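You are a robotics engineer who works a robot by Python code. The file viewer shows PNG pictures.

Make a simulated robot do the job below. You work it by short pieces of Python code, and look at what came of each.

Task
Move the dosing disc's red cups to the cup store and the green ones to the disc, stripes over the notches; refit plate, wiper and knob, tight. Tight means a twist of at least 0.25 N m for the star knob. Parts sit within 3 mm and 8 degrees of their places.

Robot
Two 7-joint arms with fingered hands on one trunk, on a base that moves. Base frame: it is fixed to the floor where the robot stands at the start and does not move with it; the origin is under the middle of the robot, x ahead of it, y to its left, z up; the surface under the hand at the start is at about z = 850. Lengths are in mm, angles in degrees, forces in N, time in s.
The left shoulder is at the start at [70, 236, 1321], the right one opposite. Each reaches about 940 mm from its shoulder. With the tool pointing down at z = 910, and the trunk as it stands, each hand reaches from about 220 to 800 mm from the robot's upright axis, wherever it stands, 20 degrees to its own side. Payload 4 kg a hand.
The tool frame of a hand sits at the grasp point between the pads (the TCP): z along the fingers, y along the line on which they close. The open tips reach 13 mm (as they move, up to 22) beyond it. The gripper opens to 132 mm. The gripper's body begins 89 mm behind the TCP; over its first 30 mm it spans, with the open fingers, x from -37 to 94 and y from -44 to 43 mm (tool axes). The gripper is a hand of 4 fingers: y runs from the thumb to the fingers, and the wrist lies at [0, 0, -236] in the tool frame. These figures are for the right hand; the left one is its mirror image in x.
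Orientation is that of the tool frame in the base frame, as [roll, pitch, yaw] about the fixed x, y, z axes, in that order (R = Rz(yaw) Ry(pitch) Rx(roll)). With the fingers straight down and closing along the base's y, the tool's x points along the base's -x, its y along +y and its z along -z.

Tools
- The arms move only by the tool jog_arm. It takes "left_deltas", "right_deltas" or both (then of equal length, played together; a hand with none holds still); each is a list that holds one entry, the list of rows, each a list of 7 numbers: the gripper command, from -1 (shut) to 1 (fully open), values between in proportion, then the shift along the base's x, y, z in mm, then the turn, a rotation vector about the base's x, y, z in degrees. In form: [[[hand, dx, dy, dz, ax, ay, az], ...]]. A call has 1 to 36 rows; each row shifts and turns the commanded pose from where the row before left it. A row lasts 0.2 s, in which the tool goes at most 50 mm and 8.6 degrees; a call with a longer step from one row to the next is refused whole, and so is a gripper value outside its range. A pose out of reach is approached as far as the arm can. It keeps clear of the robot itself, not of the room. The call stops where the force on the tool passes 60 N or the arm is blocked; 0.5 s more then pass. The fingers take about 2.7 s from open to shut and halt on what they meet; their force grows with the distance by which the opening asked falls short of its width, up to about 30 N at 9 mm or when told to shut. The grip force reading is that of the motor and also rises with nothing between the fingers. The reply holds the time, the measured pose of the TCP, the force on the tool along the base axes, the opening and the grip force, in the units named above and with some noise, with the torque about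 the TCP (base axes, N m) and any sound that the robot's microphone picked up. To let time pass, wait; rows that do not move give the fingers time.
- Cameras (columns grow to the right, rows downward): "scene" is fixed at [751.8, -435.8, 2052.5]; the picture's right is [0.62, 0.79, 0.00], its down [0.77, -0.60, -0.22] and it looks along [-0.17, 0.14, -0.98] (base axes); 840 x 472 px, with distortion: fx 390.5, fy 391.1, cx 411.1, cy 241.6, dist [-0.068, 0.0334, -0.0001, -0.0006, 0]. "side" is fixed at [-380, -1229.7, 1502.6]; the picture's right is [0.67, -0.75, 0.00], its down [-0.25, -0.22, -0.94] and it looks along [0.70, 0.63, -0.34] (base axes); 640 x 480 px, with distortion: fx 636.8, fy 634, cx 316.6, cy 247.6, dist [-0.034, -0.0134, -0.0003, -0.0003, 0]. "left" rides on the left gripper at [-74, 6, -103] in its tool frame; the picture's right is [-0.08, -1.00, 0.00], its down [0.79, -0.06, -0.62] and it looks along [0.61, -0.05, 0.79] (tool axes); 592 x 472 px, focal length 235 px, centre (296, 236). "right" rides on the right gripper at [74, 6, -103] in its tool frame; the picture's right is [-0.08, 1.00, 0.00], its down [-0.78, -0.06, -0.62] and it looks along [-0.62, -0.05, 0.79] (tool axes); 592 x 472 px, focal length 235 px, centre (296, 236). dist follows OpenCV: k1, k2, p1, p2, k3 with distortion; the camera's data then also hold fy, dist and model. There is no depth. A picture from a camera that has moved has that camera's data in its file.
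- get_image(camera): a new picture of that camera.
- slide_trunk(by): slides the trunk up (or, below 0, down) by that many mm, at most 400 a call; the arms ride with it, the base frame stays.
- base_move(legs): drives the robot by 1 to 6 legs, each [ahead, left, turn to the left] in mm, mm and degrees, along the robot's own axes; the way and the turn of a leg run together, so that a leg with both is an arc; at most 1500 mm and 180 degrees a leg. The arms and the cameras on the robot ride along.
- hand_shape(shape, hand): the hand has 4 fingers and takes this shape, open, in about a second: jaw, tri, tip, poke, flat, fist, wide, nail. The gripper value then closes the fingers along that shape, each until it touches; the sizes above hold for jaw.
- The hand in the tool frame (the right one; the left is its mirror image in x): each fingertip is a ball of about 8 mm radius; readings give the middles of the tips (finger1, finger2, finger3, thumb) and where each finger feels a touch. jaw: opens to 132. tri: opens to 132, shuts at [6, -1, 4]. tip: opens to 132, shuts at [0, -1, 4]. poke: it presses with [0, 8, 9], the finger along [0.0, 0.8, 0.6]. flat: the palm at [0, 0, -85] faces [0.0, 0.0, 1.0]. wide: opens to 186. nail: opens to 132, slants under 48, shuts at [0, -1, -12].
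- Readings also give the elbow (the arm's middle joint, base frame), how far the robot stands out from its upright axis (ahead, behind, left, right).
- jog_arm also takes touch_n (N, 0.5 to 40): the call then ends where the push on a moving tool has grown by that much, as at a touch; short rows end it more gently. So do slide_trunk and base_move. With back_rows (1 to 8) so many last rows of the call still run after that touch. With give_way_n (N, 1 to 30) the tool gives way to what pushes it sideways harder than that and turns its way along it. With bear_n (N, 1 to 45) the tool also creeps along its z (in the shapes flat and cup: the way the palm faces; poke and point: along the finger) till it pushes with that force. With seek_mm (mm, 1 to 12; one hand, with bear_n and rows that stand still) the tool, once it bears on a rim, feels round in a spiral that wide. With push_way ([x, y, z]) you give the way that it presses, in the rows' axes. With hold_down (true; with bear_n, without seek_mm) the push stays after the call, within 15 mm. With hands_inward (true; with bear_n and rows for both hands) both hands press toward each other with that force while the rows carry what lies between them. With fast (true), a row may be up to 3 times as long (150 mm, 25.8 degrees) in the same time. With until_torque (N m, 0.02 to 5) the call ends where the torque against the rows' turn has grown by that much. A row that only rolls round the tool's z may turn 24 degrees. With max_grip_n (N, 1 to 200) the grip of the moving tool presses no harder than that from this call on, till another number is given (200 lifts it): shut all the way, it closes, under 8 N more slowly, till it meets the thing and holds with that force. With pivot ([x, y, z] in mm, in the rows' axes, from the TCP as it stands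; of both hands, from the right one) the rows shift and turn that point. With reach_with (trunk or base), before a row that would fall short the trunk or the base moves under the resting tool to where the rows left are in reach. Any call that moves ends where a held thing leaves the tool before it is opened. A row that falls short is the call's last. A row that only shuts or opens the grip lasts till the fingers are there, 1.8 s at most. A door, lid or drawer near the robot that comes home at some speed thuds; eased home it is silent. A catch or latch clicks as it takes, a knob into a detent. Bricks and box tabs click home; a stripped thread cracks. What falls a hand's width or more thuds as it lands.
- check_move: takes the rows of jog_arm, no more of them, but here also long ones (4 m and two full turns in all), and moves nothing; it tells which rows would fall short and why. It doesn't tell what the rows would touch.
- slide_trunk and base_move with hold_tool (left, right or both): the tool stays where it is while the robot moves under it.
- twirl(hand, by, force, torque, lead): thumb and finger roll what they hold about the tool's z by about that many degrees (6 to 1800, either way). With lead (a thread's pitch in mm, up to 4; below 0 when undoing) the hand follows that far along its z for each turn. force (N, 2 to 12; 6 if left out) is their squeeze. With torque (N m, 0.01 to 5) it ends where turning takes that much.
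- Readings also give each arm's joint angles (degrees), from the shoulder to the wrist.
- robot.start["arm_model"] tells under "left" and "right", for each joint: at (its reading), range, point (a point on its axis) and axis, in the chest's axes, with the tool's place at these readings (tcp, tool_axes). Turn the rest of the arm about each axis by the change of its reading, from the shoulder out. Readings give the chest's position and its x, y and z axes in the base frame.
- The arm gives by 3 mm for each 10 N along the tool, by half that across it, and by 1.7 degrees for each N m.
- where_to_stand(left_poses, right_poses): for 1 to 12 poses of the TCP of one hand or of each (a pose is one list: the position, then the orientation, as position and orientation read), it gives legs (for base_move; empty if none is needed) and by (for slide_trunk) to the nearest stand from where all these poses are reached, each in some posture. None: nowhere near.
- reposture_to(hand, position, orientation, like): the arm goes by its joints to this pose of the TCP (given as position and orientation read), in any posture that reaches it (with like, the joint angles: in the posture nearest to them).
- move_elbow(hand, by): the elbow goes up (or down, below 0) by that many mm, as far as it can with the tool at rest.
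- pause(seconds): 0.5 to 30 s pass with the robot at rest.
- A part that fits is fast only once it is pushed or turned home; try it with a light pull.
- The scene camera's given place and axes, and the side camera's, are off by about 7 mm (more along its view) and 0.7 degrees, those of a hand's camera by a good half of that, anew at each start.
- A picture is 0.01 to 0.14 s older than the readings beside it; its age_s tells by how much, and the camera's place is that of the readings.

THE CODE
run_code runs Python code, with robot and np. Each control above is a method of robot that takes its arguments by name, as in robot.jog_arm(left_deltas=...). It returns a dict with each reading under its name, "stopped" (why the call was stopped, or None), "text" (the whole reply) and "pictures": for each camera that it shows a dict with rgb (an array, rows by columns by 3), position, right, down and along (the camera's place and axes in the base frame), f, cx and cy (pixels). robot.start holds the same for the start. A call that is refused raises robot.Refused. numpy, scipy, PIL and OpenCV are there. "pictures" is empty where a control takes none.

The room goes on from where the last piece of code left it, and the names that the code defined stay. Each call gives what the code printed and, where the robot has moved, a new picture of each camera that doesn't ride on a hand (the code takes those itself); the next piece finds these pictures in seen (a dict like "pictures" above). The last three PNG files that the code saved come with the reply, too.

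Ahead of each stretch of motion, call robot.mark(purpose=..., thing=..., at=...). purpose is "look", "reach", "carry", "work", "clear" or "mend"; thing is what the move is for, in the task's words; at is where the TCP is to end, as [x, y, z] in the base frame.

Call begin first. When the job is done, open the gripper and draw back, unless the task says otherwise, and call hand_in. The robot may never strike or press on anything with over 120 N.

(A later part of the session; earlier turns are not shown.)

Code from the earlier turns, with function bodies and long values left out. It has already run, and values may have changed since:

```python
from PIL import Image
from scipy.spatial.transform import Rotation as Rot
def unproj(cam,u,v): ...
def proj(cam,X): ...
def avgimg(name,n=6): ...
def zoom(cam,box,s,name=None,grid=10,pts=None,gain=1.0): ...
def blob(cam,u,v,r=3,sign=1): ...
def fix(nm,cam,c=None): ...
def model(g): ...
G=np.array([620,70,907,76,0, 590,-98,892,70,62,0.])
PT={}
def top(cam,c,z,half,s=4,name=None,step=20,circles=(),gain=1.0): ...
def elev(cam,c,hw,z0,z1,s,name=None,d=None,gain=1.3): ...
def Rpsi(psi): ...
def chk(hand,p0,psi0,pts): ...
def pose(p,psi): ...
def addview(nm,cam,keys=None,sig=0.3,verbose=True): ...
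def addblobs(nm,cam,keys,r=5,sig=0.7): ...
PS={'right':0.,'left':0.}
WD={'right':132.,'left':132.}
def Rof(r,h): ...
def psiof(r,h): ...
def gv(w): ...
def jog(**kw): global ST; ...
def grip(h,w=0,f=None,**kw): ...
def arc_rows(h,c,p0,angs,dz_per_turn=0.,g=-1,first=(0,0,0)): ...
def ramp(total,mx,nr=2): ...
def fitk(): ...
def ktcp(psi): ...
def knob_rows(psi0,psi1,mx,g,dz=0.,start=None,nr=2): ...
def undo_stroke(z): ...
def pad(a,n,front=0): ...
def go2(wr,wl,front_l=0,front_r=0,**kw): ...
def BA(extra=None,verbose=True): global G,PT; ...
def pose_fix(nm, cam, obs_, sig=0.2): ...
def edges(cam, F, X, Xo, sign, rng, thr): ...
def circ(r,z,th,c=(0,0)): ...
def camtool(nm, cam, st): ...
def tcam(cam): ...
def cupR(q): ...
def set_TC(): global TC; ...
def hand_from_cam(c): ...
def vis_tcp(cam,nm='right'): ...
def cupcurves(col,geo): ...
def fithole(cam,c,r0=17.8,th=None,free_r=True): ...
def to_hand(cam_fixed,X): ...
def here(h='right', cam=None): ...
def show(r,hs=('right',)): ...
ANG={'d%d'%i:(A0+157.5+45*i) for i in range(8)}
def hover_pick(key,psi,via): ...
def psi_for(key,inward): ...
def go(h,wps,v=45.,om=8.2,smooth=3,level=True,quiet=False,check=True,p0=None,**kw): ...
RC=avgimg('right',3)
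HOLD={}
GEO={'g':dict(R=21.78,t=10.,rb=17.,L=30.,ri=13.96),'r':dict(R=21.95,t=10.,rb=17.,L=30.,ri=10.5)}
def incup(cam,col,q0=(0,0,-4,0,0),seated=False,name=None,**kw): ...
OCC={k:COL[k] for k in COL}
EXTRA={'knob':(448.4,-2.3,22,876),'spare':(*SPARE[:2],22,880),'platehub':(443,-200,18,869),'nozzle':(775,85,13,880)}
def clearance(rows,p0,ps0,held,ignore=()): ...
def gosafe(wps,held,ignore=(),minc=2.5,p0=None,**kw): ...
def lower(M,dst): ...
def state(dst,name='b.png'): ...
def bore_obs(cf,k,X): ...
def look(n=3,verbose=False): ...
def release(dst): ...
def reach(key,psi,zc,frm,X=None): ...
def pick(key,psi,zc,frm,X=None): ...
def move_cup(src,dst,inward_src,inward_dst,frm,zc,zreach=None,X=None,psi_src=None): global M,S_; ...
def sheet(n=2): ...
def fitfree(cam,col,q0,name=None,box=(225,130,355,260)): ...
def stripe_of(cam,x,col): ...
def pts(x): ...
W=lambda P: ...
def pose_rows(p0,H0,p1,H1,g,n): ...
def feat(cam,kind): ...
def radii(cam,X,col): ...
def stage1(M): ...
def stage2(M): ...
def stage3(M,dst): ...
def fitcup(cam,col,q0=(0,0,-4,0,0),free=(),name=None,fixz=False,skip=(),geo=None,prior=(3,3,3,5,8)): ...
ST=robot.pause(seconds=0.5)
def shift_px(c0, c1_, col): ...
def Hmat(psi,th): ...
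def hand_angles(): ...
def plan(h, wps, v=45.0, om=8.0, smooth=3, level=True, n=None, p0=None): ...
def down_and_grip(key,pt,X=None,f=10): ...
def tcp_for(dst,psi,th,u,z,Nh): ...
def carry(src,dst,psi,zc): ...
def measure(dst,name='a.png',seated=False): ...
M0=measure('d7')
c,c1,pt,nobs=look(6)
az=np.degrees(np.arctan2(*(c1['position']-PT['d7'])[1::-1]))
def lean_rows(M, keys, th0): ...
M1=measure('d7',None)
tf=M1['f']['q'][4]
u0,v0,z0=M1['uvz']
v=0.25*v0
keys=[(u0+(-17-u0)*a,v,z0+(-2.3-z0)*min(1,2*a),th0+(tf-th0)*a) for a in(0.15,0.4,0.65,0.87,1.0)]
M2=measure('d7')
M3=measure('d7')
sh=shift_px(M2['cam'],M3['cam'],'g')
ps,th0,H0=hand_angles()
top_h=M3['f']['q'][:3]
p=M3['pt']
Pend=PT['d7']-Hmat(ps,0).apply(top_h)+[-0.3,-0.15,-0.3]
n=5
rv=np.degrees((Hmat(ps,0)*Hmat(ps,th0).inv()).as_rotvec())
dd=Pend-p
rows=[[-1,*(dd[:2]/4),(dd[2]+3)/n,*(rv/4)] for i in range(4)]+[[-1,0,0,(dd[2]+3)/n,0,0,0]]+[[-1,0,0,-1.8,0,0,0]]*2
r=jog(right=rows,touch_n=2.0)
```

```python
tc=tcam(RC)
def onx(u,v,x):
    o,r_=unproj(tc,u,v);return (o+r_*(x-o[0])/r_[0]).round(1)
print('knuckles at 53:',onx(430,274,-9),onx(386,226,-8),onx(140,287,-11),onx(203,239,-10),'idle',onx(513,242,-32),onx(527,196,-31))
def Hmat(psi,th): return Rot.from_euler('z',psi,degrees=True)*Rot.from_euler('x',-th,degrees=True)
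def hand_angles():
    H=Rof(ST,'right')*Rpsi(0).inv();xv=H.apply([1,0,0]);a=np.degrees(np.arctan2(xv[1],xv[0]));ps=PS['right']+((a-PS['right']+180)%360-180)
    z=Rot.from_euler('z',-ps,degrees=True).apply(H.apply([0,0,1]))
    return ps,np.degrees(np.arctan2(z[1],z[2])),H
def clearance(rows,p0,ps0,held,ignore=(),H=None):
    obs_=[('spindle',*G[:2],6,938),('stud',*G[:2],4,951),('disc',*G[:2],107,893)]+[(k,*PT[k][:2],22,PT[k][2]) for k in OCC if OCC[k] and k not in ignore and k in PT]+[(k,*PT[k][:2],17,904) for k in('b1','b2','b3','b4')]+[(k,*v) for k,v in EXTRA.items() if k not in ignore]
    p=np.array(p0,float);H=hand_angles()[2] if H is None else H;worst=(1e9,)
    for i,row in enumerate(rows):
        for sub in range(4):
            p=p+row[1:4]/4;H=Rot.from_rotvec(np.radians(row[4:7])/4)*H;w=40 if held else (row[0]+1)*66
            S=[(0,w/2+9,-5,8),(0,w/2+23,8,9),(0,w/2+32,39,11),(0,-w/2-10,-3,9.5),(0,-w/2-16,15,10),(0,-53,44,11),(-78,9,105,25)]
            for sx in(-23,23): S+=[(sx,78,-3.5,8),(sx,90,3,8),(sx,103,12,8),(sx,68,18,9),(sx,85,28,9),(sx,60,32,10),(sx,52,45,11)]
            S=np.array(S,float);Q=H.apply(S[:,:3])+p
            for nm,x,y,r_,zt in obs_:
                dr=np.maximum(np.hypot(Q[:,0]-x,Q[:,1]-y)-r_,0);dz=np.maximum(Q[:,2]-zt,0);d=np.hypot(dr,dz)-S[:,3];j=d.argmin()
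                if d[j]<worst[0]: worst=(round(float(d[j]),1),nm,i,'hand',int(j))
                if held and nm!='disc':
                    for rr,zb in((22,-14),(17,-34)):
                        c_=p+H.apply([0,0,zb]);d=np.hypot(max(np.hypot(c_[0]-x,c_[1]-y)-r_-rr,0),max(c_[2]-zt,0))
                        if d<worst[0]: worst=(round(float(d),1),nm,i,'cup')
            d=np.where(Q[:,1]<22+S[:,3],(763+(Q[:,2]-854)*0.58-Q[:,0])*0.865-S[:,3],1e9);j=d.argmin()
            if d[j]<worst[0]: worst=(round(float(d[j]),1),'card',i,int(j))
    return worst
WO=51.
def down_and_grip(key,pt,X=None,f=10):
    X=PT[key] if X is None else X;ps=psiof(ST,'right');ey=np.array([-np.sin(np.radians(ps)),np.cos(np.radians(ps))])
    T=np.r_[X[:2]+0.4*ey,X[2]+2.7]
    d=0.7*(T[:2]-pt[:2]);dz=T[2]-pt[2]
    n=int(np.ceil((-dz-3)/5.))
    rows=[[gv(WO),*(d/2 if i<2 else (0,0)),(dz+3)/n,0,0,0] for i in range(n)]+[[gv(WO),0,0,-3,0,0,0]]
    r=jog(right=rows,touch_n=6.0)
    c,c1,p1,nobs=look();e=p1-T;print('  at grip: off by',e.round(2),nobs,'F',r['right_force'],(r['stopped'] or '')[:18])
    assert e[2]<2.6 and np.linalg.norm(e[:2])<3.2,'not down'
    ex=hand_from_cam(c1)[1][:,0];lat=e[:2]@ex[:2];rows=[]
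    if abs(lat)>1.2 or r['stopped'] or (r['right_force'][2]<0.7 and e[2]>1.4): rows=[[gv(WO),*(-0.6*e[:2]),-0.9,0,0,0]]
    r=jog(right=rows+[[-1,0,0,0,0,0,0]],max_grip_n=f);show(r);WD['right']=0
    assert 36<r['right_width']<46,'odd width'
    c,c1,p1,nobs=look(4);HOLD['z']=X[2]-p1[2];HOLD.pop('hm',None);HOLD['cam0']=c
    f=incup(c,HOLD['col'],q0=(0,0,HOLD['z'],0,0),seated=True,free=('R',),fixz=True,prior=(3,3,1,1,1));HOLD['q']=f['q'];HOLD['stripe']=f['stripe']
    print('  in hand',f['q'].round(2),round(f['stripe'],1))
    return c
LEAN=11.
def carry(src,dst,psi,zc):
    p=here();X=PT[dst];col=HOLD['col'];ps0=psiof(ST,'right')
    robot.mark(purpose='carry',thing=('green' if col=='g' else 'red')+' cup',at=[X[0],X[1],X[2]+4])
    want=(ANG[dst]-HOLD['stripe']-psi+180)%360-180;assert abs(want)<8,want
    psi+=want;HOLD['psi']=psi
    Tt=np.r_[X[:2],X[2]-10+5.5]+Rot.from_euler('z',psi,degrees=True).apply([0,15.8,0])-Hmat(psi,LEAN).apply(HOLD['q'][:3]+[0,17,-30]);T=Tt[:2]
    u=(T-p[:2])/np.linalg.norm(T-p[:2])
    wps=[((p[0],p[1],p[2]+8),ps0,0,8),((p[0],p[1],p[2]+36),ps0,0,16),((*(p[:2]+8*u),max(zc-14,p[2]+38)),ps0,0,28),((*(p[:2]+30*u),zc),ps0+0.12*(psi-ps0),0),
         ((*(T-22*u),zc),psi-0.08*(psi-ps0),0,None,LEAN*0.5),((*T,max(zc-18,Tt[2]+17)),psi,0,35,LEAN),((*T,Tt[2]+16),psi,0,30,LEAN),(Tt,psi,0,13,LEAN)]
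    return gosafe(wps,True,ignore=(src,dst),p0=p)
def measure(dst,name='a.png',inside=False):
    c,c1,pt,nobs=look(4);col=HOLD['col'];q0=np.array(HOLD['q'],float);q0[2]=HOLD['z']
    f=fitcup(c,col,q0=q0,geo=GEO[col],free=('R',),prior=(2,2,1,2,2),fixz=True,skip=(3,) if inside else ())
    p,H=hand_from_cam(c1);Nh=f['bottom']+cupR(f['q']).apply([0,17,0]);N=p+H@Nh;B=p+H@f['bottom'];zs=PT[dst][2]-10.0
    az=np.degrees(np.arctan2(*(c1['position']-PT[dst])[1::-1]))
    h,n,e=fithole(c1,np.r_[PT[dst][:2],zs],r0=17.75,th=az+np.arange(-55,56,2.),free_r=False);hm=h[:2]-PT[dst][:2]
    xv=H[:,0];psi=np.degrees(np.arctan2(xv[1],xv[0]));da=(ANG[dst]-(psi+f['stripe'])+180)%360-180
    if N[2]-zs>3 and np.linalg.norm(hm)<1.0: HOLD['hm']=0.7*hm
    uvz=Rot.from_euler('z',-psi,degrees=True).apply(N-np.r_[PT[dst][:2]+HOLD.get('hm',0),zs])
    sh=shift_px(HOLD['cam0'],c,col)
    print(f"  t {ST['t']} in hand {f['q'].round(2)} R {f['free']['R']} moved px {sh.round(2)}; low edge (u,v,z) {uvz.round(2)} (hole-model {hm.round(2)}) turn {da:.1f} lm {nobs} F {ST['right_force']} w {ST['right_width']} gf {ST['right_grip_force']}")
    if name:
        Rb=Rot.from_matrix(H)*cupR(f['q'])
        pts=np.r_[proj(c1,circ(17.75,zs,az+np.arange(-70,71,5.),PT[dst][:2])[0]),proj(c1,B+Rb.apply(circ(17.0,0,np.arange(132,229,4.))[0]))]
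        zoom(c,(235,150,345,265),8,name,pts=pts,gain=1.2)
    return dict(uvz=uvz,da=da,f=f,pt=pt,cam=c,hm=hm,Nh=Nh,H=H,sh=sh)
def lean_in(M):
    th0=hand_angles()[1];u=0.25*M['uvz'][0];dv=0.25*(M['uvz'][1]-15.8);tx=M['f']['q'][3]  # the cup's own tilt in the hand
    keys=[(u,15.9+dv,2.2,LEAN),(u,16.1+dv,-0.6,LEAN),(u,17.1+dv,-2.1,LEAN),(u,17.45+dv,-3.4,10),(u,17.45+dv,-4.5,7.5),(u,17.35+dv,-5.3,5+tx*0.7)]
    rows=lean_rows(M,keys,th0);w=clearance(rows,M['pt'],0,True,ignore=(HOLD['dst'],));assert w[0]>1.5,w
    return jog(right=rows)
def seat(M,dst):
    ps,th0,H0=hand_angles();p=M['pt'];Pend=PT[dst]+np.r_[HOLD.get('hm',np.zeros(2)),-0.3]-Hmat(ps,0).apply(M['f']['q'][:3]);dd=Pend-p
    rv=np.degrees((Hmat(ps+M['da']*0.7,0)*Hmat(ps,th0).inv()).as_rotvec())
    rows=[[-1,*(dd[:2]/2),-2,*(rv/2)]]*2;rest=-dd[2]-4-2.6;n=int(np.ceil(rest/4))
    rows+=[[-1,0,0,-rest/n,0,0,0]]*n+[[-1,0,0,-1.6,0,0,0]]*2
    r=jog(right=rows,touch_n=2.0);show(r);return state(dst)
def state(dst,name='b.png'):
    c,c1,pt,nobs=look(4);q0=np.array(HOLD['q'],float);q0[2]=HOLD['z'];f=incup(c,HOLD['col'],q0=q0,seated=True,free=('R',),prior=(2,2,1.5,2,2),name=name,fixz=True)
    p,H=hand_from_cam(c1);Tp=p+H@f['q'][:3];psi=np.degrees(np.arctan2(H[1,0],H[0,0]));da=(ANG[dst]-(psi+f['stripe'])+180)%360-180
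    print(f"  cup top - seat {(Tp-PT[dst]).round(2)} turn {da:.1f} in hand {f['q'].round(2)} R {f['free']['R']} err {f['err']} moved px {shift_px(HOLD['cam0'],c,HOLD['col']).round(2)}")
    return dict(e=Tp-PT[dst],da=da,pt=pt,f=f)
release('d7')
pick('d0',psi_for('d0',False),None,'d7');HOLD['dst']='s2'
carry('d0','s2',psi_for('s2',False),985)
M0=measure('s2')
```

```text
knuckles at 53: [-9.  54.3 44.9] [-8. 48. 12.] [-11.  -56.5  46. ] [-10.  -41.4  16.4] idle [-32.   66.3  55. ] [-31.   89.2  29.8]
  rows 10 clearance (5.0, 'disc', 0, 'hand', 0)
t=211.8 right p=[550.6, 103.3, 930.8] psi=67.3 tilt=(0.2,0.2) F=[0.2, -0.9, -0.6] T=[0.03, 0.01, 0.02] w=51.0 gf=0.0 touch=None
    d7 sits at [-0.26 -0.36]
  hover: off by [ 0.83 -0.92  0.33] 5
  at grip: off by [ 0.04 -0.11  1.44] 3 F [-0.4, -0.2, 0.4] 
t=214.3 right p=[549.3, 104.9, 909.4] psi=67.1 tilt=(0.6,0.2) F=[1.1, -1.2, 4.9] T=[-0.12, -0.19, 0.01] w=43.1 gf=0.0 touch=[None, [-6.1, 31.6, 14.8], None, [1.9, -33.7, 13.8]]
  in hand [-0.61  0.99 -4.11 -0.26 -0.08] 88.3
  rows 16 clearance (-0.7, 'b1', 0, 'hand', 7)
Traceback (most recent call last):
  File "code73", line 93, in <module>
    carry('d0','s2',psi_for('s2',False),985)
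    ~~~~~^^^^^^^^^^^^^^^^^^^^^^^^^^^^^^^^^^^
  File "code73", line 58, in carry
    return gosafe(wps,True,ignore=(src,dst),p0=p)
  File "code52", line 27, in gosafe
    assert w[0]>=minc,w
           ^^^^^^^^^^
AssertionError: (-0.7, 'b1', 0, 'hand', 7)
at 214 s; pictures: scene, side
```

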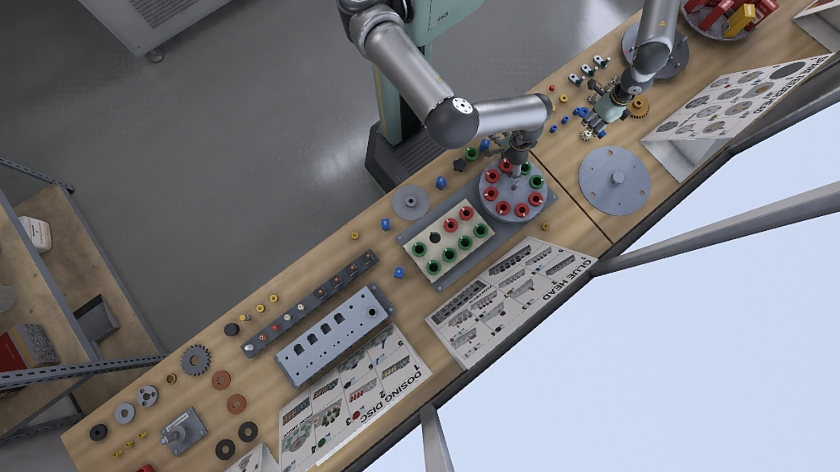

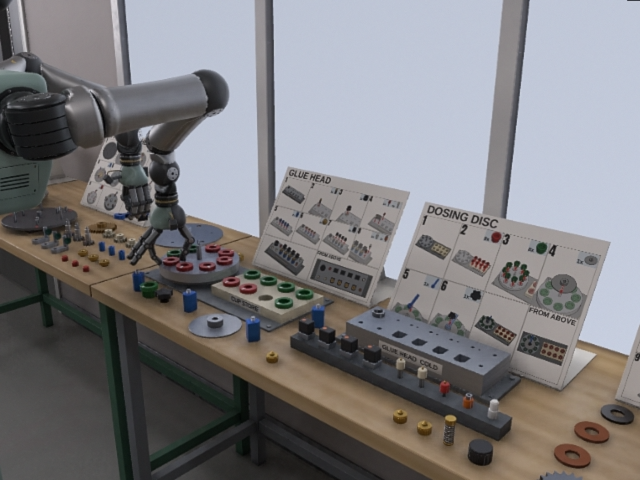

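```python
import inspect
robot.mark(purpose='reach',thing='red cup',at=[549.3,104.5,910.3])
r=jog(right=[[-1,0,0,1.2,0,0,0],[-1,0,0,0,0,0,0]],max_grip_n=10);show(r);print(r['right_fingertips'])
c,c1,p1,nobs=look(4);X=PT['d0'];print(p1,nobs,X)
HOLD['z']=X[2]-p1[2];HOLD.pop('hm',None);HOLD['cam0']=c
f=incup(c,'r',q0=(0,0,HOLD['z'],0,0),seated=True,free=('R',),fixz=True,prior=(3,3,1,1,1),name='a.png');HOLD['q']=f['q'];HOLD['stripe']=f['stripe'];print(f)
Image.fromarray(c['rgb']).save('b.png')
```

```text
t=215.2 right p=[549.9, 105.4, 909.7] psi=67.3 tilt=(0.3,0.2) F=[1.6, 0.0, 2.4] T=[-0.03, -0.04, 0.11] w=41.7 gf=10.5 touch=[None, [-5.6, 31.3, 14.5], None, [1.4, -23.2, 4.8]]
[[22.8, 92.1, -3.8], [0.0, 31.2, 6.2], [-23.3, 92.6, -4.4], [0.1, -29.1, 3.4]]
[549.85707039 103.35611103 910.246921  ] 3 [549.98210055 102.54472298 906.11514   ]
{'q': array([-0.41245331,  0.32996953, -4.131781  , -1.68293001, -0.2330049 ]), 'free': {'R': np.float64(21.99)}, 'n': [37, 59, 10], 'err': np.float64(0.1), 'stripe': np.float64(88.1364138309682), 'bottom': array([ -0.29050519,  -0.55108386, -34.11859266])}
at 215 s; pictures: scene, side, a.png, b.png
```

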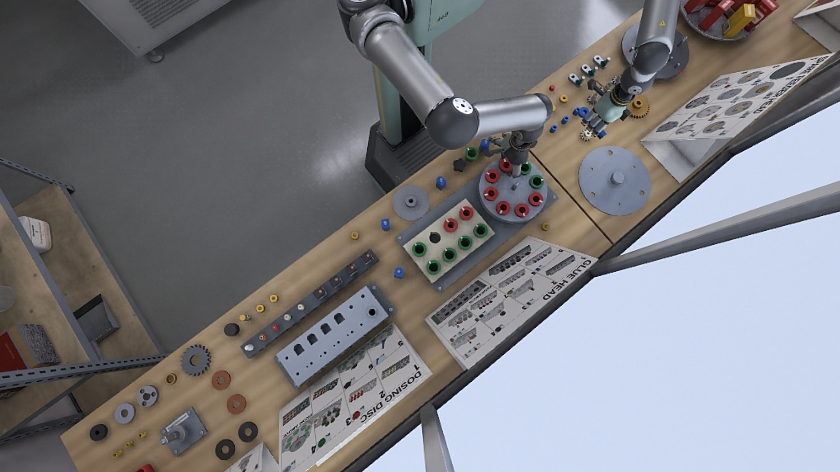

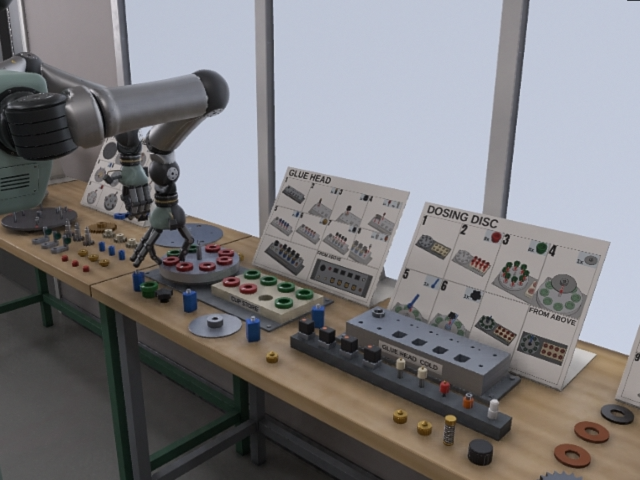

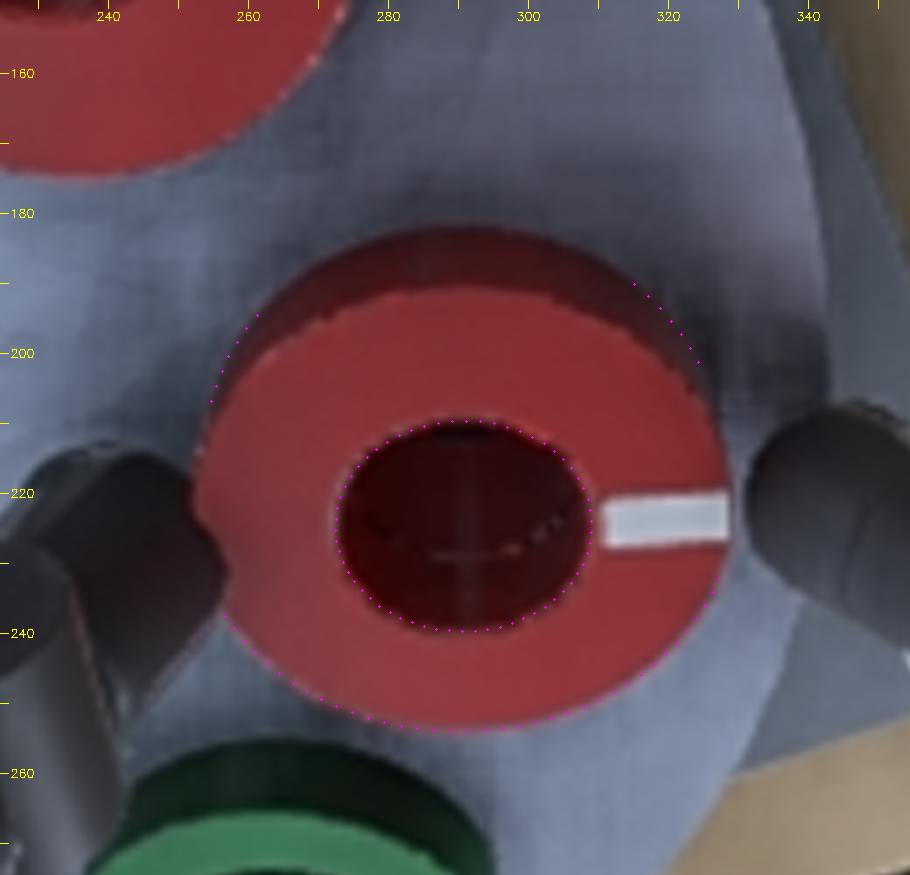

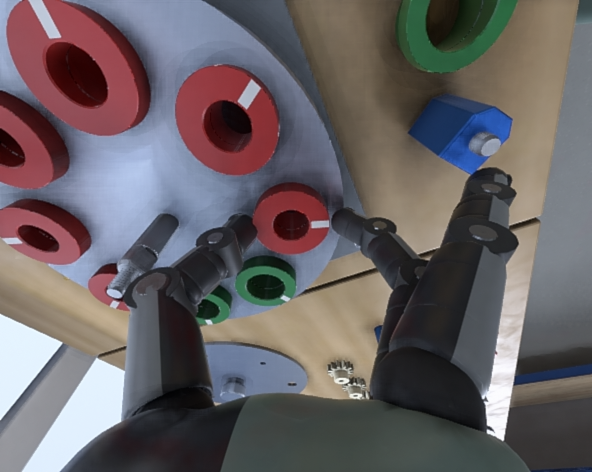

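```python
def carry(src,dst,psi,zc,slow=False,ign=(),lean=None,minc=2.5):
    lean=LEAN if lean is None else lean
    p=here();X=PT[dst];col=HOLD['col'];ps0=psiof(ST,'right');HOLD['dst']=dst
    robot.mark(purpose='carry',thing=('green' if col=='g' else 'red')+' cup',at=[X[0],X[1],X[2]+4])
    want=(ANG[dst]-HOLD['stripe']-psi+180)%360-180;assert abs(want)<8,want
    psi+=want;HOLD['psi']=psi
    Tt=np.r_[X[:2],X[2]-10+5.5]+Rot.from_euler('z',psi,degrees=True).apply([0,15.8,0])-Hmat(psi,lean).apply(HOLD['q'][:3]+[0,17,-30]);T=Tt[:2]
    u=(T-p[:2])/np.linalg.norm(T-p[:2])
    wps=[((p[0],p[1],p[2]+1.6),ps0,0,0.8)] if slow else []
    wps+=[((p[0],p[1],p[2]+8),ps0,0,8),((p[0],p[1],p[2]+36),ps0,0,16),((*(p[:2]+8*u),max(zc-14,p[2]+38)),ps0,0,28),((*(p[:2]+30*u),zc),ps0+0.12*(psi-ps0),0),
         ((*(T-22*u),zc),psi-0.08*(psi-ps0),0,None,lean*0.5),((*T,max(zc-18,Tt[2]+17)),psi,0,35,lean),((*T,Tt[2]+16),psi,0,30,lean),(Tt,psi,0,13,lean)]
    return gosafe(wps,True,ignore=(src,dst)+tuple(ign),p0=p,minc=minc)
print(LEAN)
r=carry('d0','s2',90,985,slow=True,ign=('b1',))
M0=measure('s2')
Image.fromarray(M0['cam']['rgb']).save('b.png')
```

```text
11.0
  rows 18 clearance (-1.2, 'b1', 0, 'hand', 7)
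Traceback (most recent call last):
  File "code78", line 14, in <module>
    r=carry('d0','s2',90,985,slow=True,ign=('b1',))
  File "code78", line 12, in carry
    return gosafe(wps,True,ignore=(src,dst)+tuple(ign),p0=p,minc=minc)
  File "code52", line 27, in gosafe
    assert w[0]>=minc,w
           ^^^^^^^^^^
AssertionError: (-1.2, 'b1', 0, 'hand', 7)
at 215 s; pictures: none, as the robot has not moved
```

```python
src=inspect.getsource(clearance).replace("for k in('b1','b2','b3','b4')]","for k in('b1','b2','b3','b4') if k not in ignore]")
CLR_SRC=src;exec(src)
r=carry('d0','s2',90,985,slow=True,ign=('b1',))
M0=measure('s2')
Image.fromarray(M0['cam']['rgb']).save('b.png')
```

```text
rows 18 clearance (4.1, 'disc', 0, 'hand', 0)
t=220.0 right p=[581.1, -219.5, 920.0] psi=91.0 tilt=(10.6,0.2) F=[0.0, 0.0, 0.0] T=[0.03, -0.02, 0.01] w=39.5 gf=4.6 touch=[None, [2.2, 23.0, 5.1], None, [1.9, -21.1, 4.3]]
  t 220.0 in hand [-1.52  1.28 -4.13 -2.02 -0.83] R 21.79 moved px [ 1.87 -1.93]; low edge (u,v,z) [-3.74 16.04  3.5 ] (hole-model [-0.29 -0.52]) turn 0.2 lm 4 F [0.0, 0.0, 0.0] w 39.5 gf 4.6
at 220 s; pictures: scene, side, a.png, b.png
```

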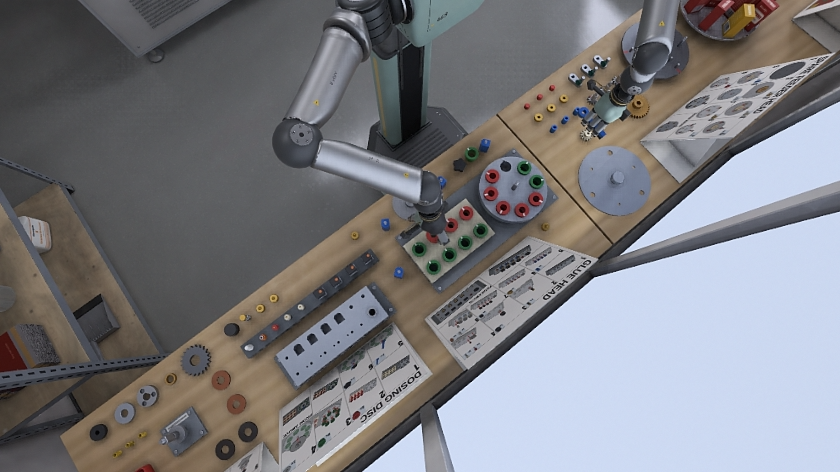

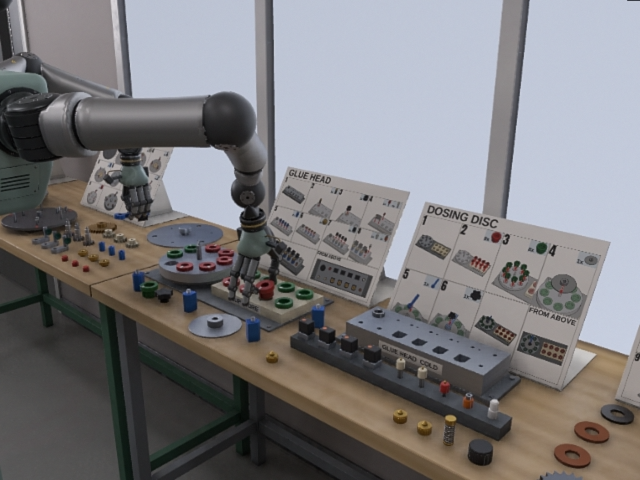

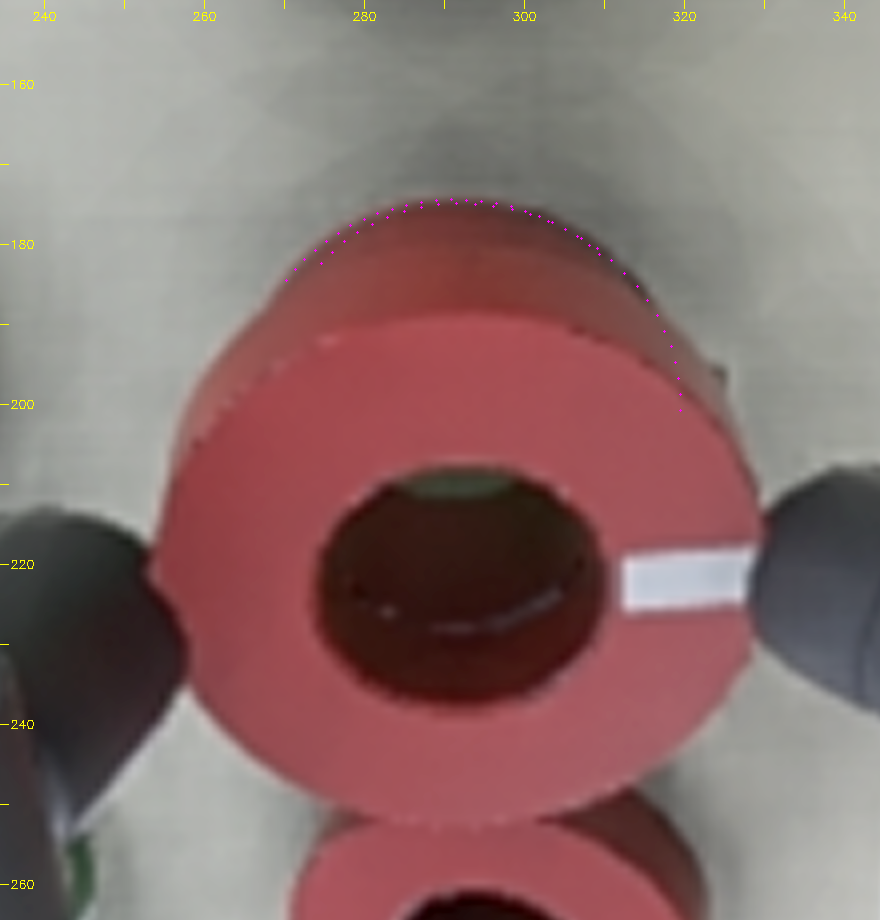

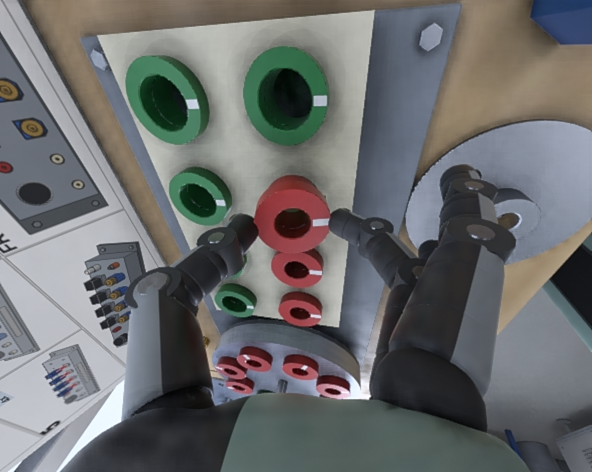

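```python
c=avgimg('right',6)
print(GEO)
for fz in [(),('R',)]:
    f=fitcup(c,'r',q0=(-0.5,1.3,-5.2,-2,0),geo=GEO['r'],free=fz,prior=(3,3,3,3,3),name='a.png' if not fz else None)
    print(f)
print(ST['right_fingertips'])
```

```text
{'g': {'R': 21.8, 't': 10.0, 'rb': 17.0, 'L': 30.0, 'ri': 13.96}, 'r': {'R': 21.9, 't': 10.0, 'rb': 17.0, 'L': 30.0, 'ri': 10.47}}
{'q': array([-1.21666637,  1.23738035, -4.62881669, -1.98791521, -0.65545553]), 'free': {}, 'n': [29, 57, 13, 31], 'err': np.float64(0.12), 'stripe': np.float64(88.31417948090422), 'bottom': array([ -0.87368468,   0.1967192 , -34.60879981])}
{'q': array([-1.20990482,  1.23663618, -4.63986414, -1.98766322, -0.65049887]), 'free': {'R': np.float64(21.9)}, 'n': [29, 57, 13, 31], 'err': np.float64(0.12), 'stripe': np.float64(88.31088025784464), 'bottom': array([ -0.86951665,   0.19610689, -34.6198814 ])}
[[22.9, 84.0, 0.6], [-0.1, 28.8, 4.9], [-22.6, 83.6, 0.4], [0.7, -27.9, 3.7]]
at 220 s; pictures: a.png
```

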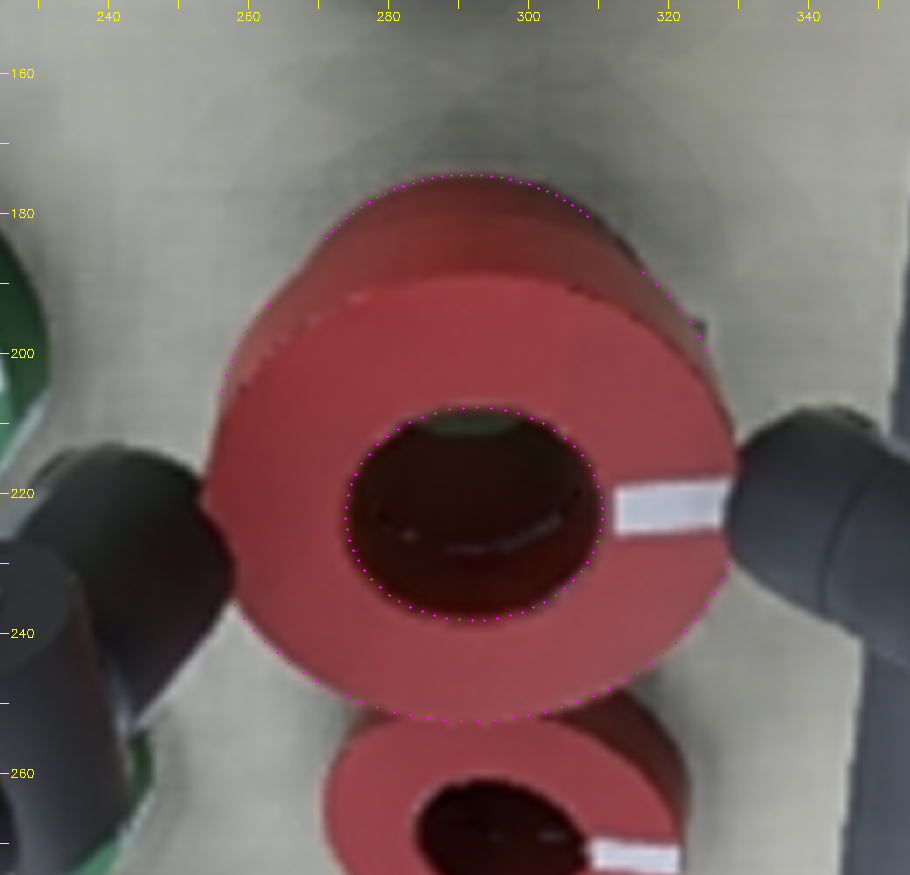

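```python
HOLD['z']=f['q'][2];HOLD['q']=f['q'];HOLD['cam0']=c;HOLD.pop('hm',None)
def measure(dst,name='a.png',inside=False,usehm=True):
    c,c1,pt,nobs=look(4);col=HOLD['col'];q0=np.array(HOLD['q'],float);q0[2]=HOLD['z']
    sh=shift_px(HOLD['cam0'],c,col)
    f=fitcup(c,col,q0=q0,geo=GEO[col],free=('R',),prior=(2,2,1,2,2),fixz=True,skip=(3,) if inside else ())
    if not inside and np.linalg.norm(sh)>1.0:
        f2=fitcup(c,col,q0=q0,geo=GEO[col],prior=(3,3,1.5,3,3));print('  refit z',f2['q'].round(2))
        HOLD['z']=f2['q'][2];q0=f2['q'];f=fitcup(c,col,q0=q0,geo=GEO[col],free=('R',),prior=(2,2,1,2,2),fixz=True)
    if not inside: HOLD['cam0']=c;HOLD['q']=f['q']
    p,H=hand_from_cam(c1);Nh=f['bottom']+cupR(f['q']).apply([0,17,0]);N=p+H@Nh;B=p+H@f['bottom'];zs=PT[dst][2]-10.0
    az=np.degrees(np.arctan2(*(c1['position']-PT[dst])[1::-1]))
    xv=H[:,0];psi=np.degrees(np.arctan2(xv[1],xv[0]));da=(ANG[dst]-(psi+f['stripe'])+180)%360-180
    u0=Rot.from_euler('z',-psi,degrees=True).apply(N-np.r_[PT[dst][:2],zs]);hm=np.array([np.nan,np.nan])
    if not inside and u0[0]+0.55*(u0[2]+3.2)+0.75>2.0:   # the hole's near rim shows beside the cup
        h,n,e=fithole(c1,np.r_[PT[dst][:2],zs],r0=17.75,th=az+np.arange(-55,56,2.),free_r=False);hm=h[:2]-PT[dst][:2]
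        if usehm and np.linalg.norm(hm)<1.0: HOLD['hm']=0.7*hm
    uvz=Rot.from_euler('z',-psi,degrees=True).apply(N-np.r_[PT[dst][:2]+HOLD.get('hm',0),zs])
    print(f"  t {ST['t']} in hand {f['q'].round(2)} R {f['free']['R']} moved px {sh.round(2)}; low edge (u,v,z) {uvz.round(2)} (hole-model {hm.round(2)}) turn {da:.1f} lm {nobs} F {ST['right_force']} w {ST['right_width']} gf {ST['right_grip_force']}")
    if name:
        Rb=Rot.from_matrix(H)*cupR(f['q'])
        pts=np.r_[proj(c1,circ(17.75,zs,az+np.arange(-70,71,5.),PT[dst][:2])[0]),proj(c1,B+Rb.apply(circ(17.0,0,np.arange(132,229,4.))[0]))]
        zoom(c,(235,150,345,265),8,name,pts=pts,gain=1.2)
    return dict(uvz=uvz,da=da,f=f,pt=pt,cam=c,hm=hm,Nh=Nh,H=H,sh=sh)
def lean_keys(M):
    u=np.clip(0.25*M['uvz'][0],-.15,.15);dv=np.clip(0.25*(M['uvz'][1]-15.8),-.15,.15);tx=M['f']['q'][3]
    z0=M['uvz'][2]
    return [(u,15.9+dv,min(z0,2.4),LEAN),(u,16.1+dv,-0.6,LEAN),(u,17.1+dv,-2.1,LEAN),(u,17.45+dv,-3.4,10),(u,17.45+dv,-4.5,7.5),(u,17.35+dv,-5.3,5+tx*0.7)]
def lean_in(M,ign=()):
    th0=hand_angles()[1]
    rows=lean_rows(M,lean_keys(M),th0);w=clearance(rows,M['pt'],0,True,ignore=(HOLD['dst'],)+tuple(ign));assert w[0]>1.5,w
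    return jog(right=rows)
M0=measure('s2',usehm=False)
print(lean_rows(M0,lean_keys(M0),hand_angles()[1]).round(2),hand_angles()[:2])
```

```text
t 220.0 in hand [-1.21  1.24 -4.64 -2.   -0.67] R 21.9 moved px [-0.01 -0.01]; low edge (u,v,z) [-3.88 16.13  3.02] (hole-model [nan nan]) turn 0.4 lm 4 F [0.0, 0.0, 0.0] w 39.5 gf 4.6
[[-1.   -0.12  3.79 -0.56  0.01 -0.3   0.35]
 [-1.   -0.2  -0.   -3.    0.    0.    0.  ]
 [-1.   -1.   -0.02 -1.5   0.    0.    0.  ]
 [-1.    0.31  0.01 -1.48 -0.02  1.    0.  ]
 [-1.    1.63  0.04 -1.61 -0.06  2.5  -0.  ]
 [-1.    2.6   0.06 -1.73 -0.09  3.9   0.  ]] (np.float64(91.0), np.float64(10.70000000000001))
at 220 s; pictures: a.png
```

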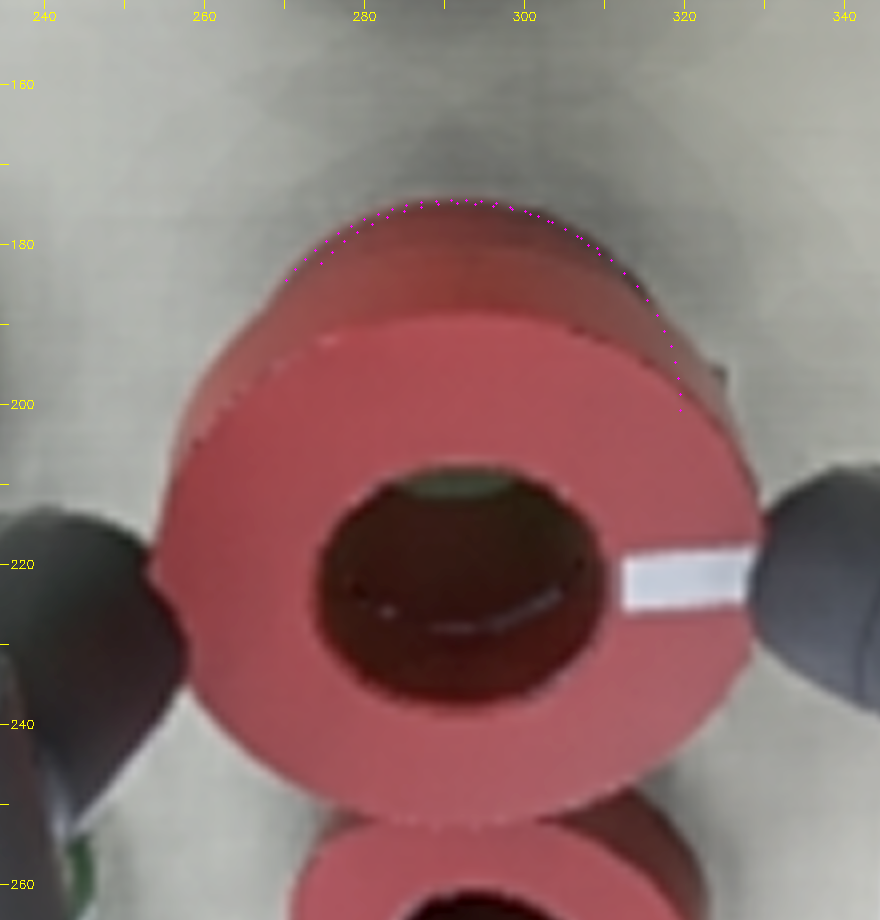

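```python
r=lean_in(M0);show(r)
M1=measure('s2',inside=True)
```

```text
t=221.7 right p=[586.4, -213.4, 911.9] psi=91.5 tilt=(3.6,0.1) F=[-0.4, -0.6, -1.1] T=[-0.02, -0.01, -0.01] w=39.5 gf=4.5 touch=[None, [1.6, 23.3, 3.8], None, [2.2, -20.9, 4.0]]
  t 221.7 in hand [-1.24  1.29 -4.64 -2.08  2.12] R 21.98 moved px [0.33 0.23]; low edge (u,v,z) [ 0.36 16.43 -4.68] (hole-model [nan nan]) turn -0.0 lm 4 F [-0.4, -0.6, -1.1] w 39.5 gf 4.5
at 222 s; pictures: scene, side, a.png
```

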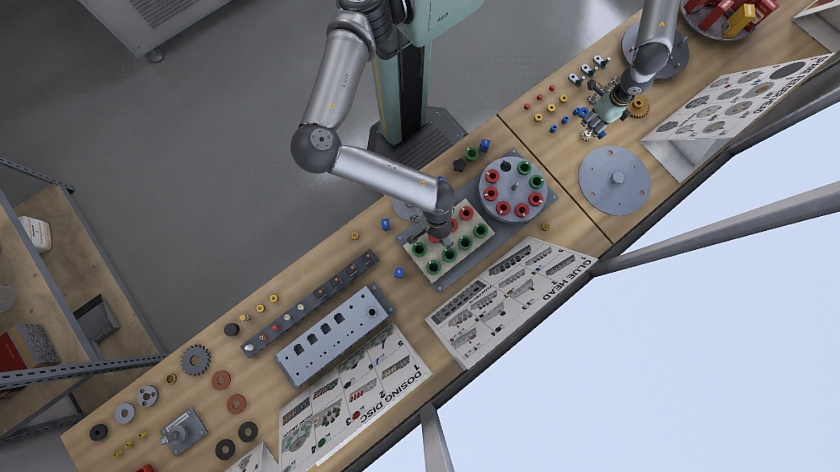

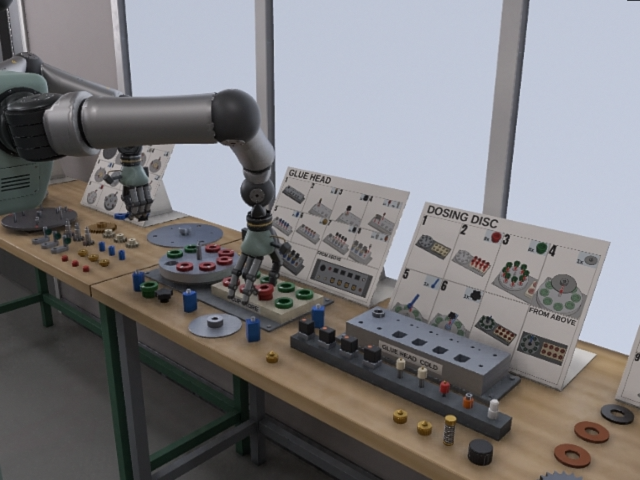

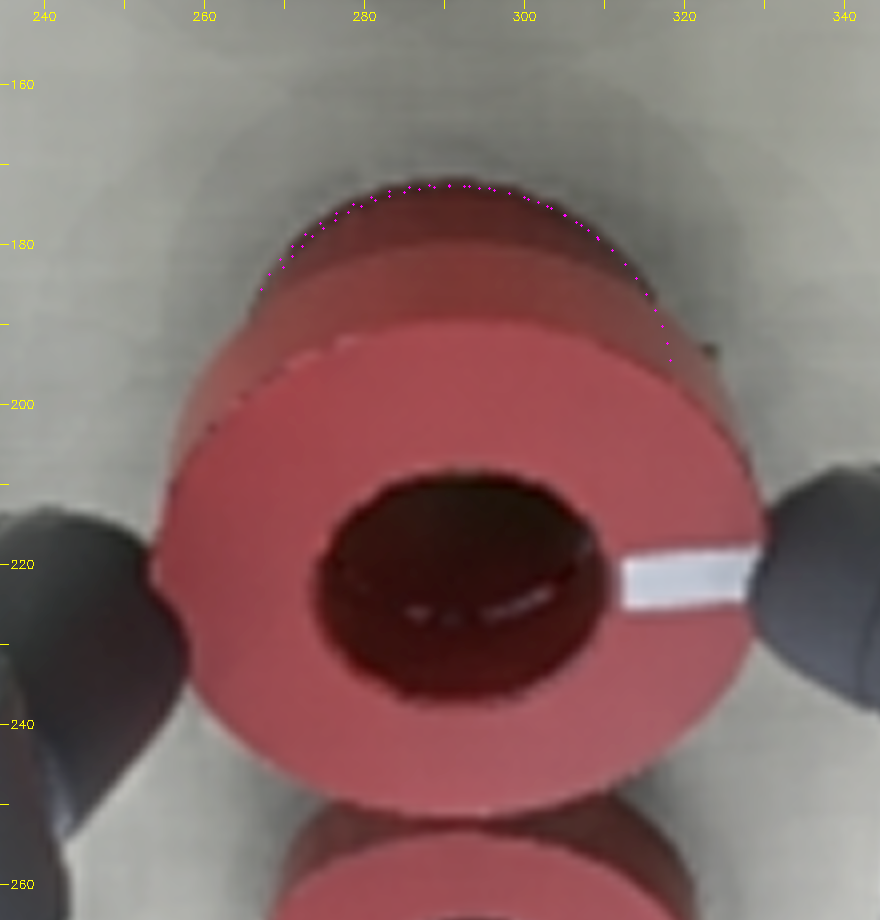

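```python
S=seat(M1,'s2')
```

```text
t=223.5 right p=[588.3, -217.0, 897.3] psi=91.5 tilt=(0.3,-0.1) F=[-0.2, 1.4, -1.3] T=[0.0, 0.03, 0.0] w=40.2 gf=4.5 touch=[None, [1.0, 22.6, 4.6], None, [2.7, -21.6, 3.3]]
   >> stopped in row 7 (right hand): the force on the tool changed by as much as was asked; the commanded pose now l []
  cup top - seat [-0.73 -0.85  2.63] turn -0.2 in hand [-1.13  1.37 -4.64 -1.92 -2.55] R 21.84 err 0.17 moved px [0.22 0.19]
at 224 s; pictures: scene, side, b.png
```

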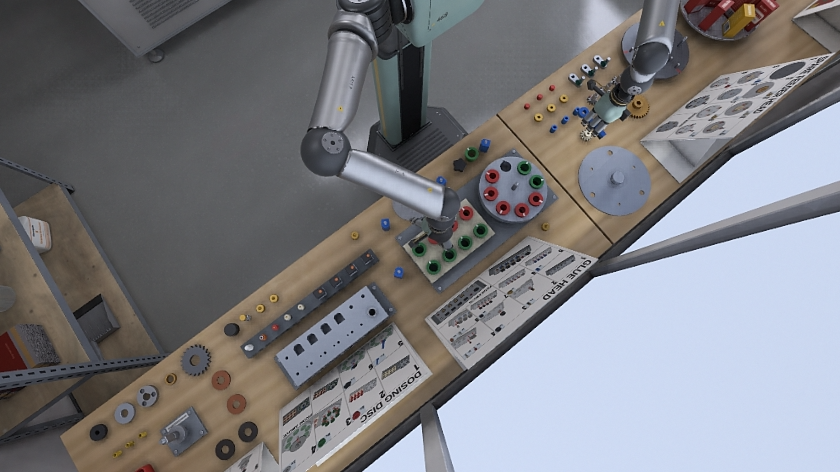

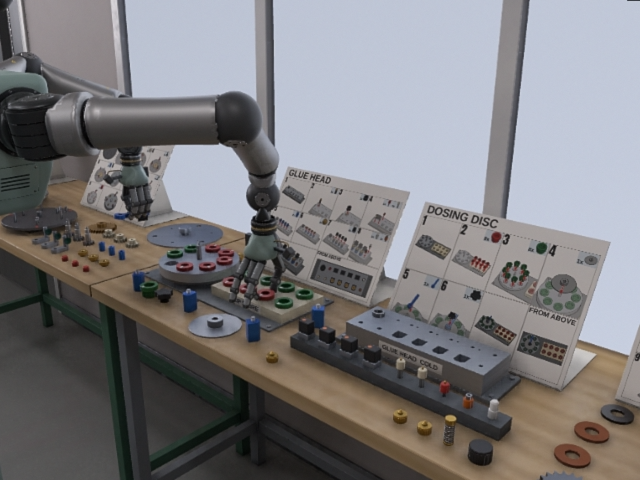

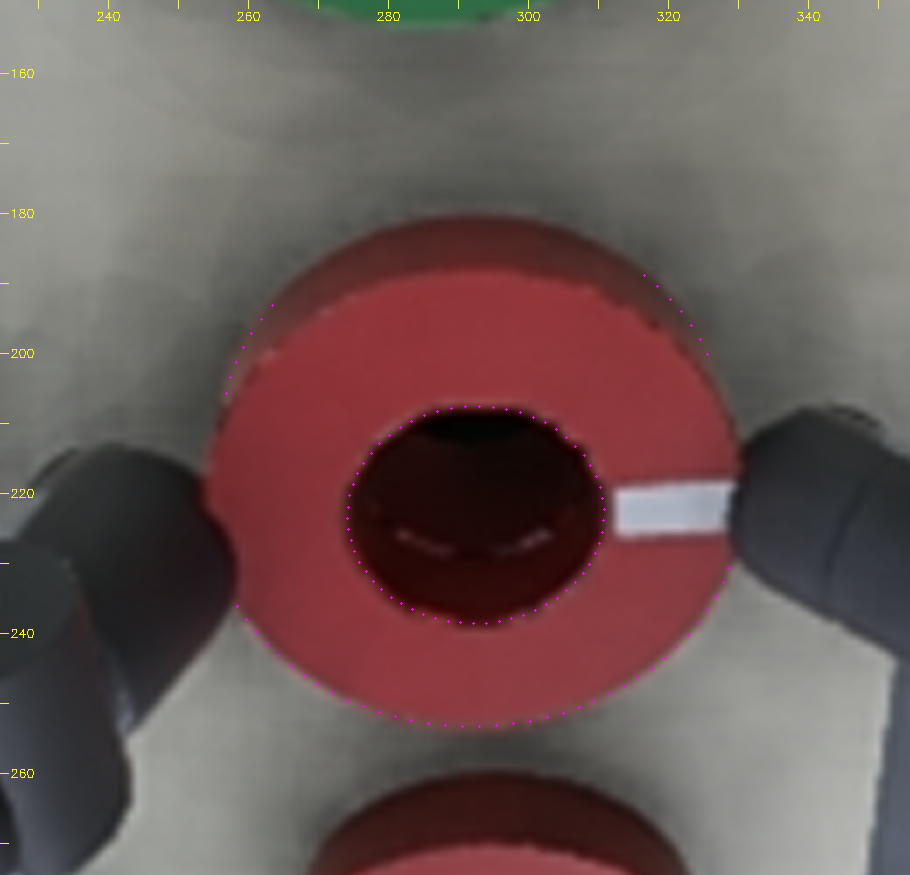

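```python
def finish(S,dst):
    e=S['e']
    if e[2]>1.3:
        r=jog(right=[[-1,*(-0.6*e[:2]),-e[2]/2,0,0,-0.0],[-1,0,0,-e[2]/2,0,0,0]],touch_n=4.0);show(r);S=state(dst)
    return S
S=finish(S,'s2')
if abs(S['e'][2])<1.5: release('s2');print('released')
```

```text
t=224.2 right p=[587.1, -214.9, 895.1] psi=91.5 tilt=(0.3,-0.2) F=[-1.7, 0.5, 0.6] T=[0.03, 0.01, -0.01] w=40.1 gf=3.9 touch=[None, [2.5, 23.2, 4.0], None, [2.1, -20.2, 4.0]]
  cup top - seat [-0.3  -0.2   1.59] turn 0.0 in hand [-1.2   1.59 -4.64 -1.38 -1.19] R 21.96 err 0.11 moved px [0.61 0.17]
at 224 s; pictures: scene, side, b.png
```

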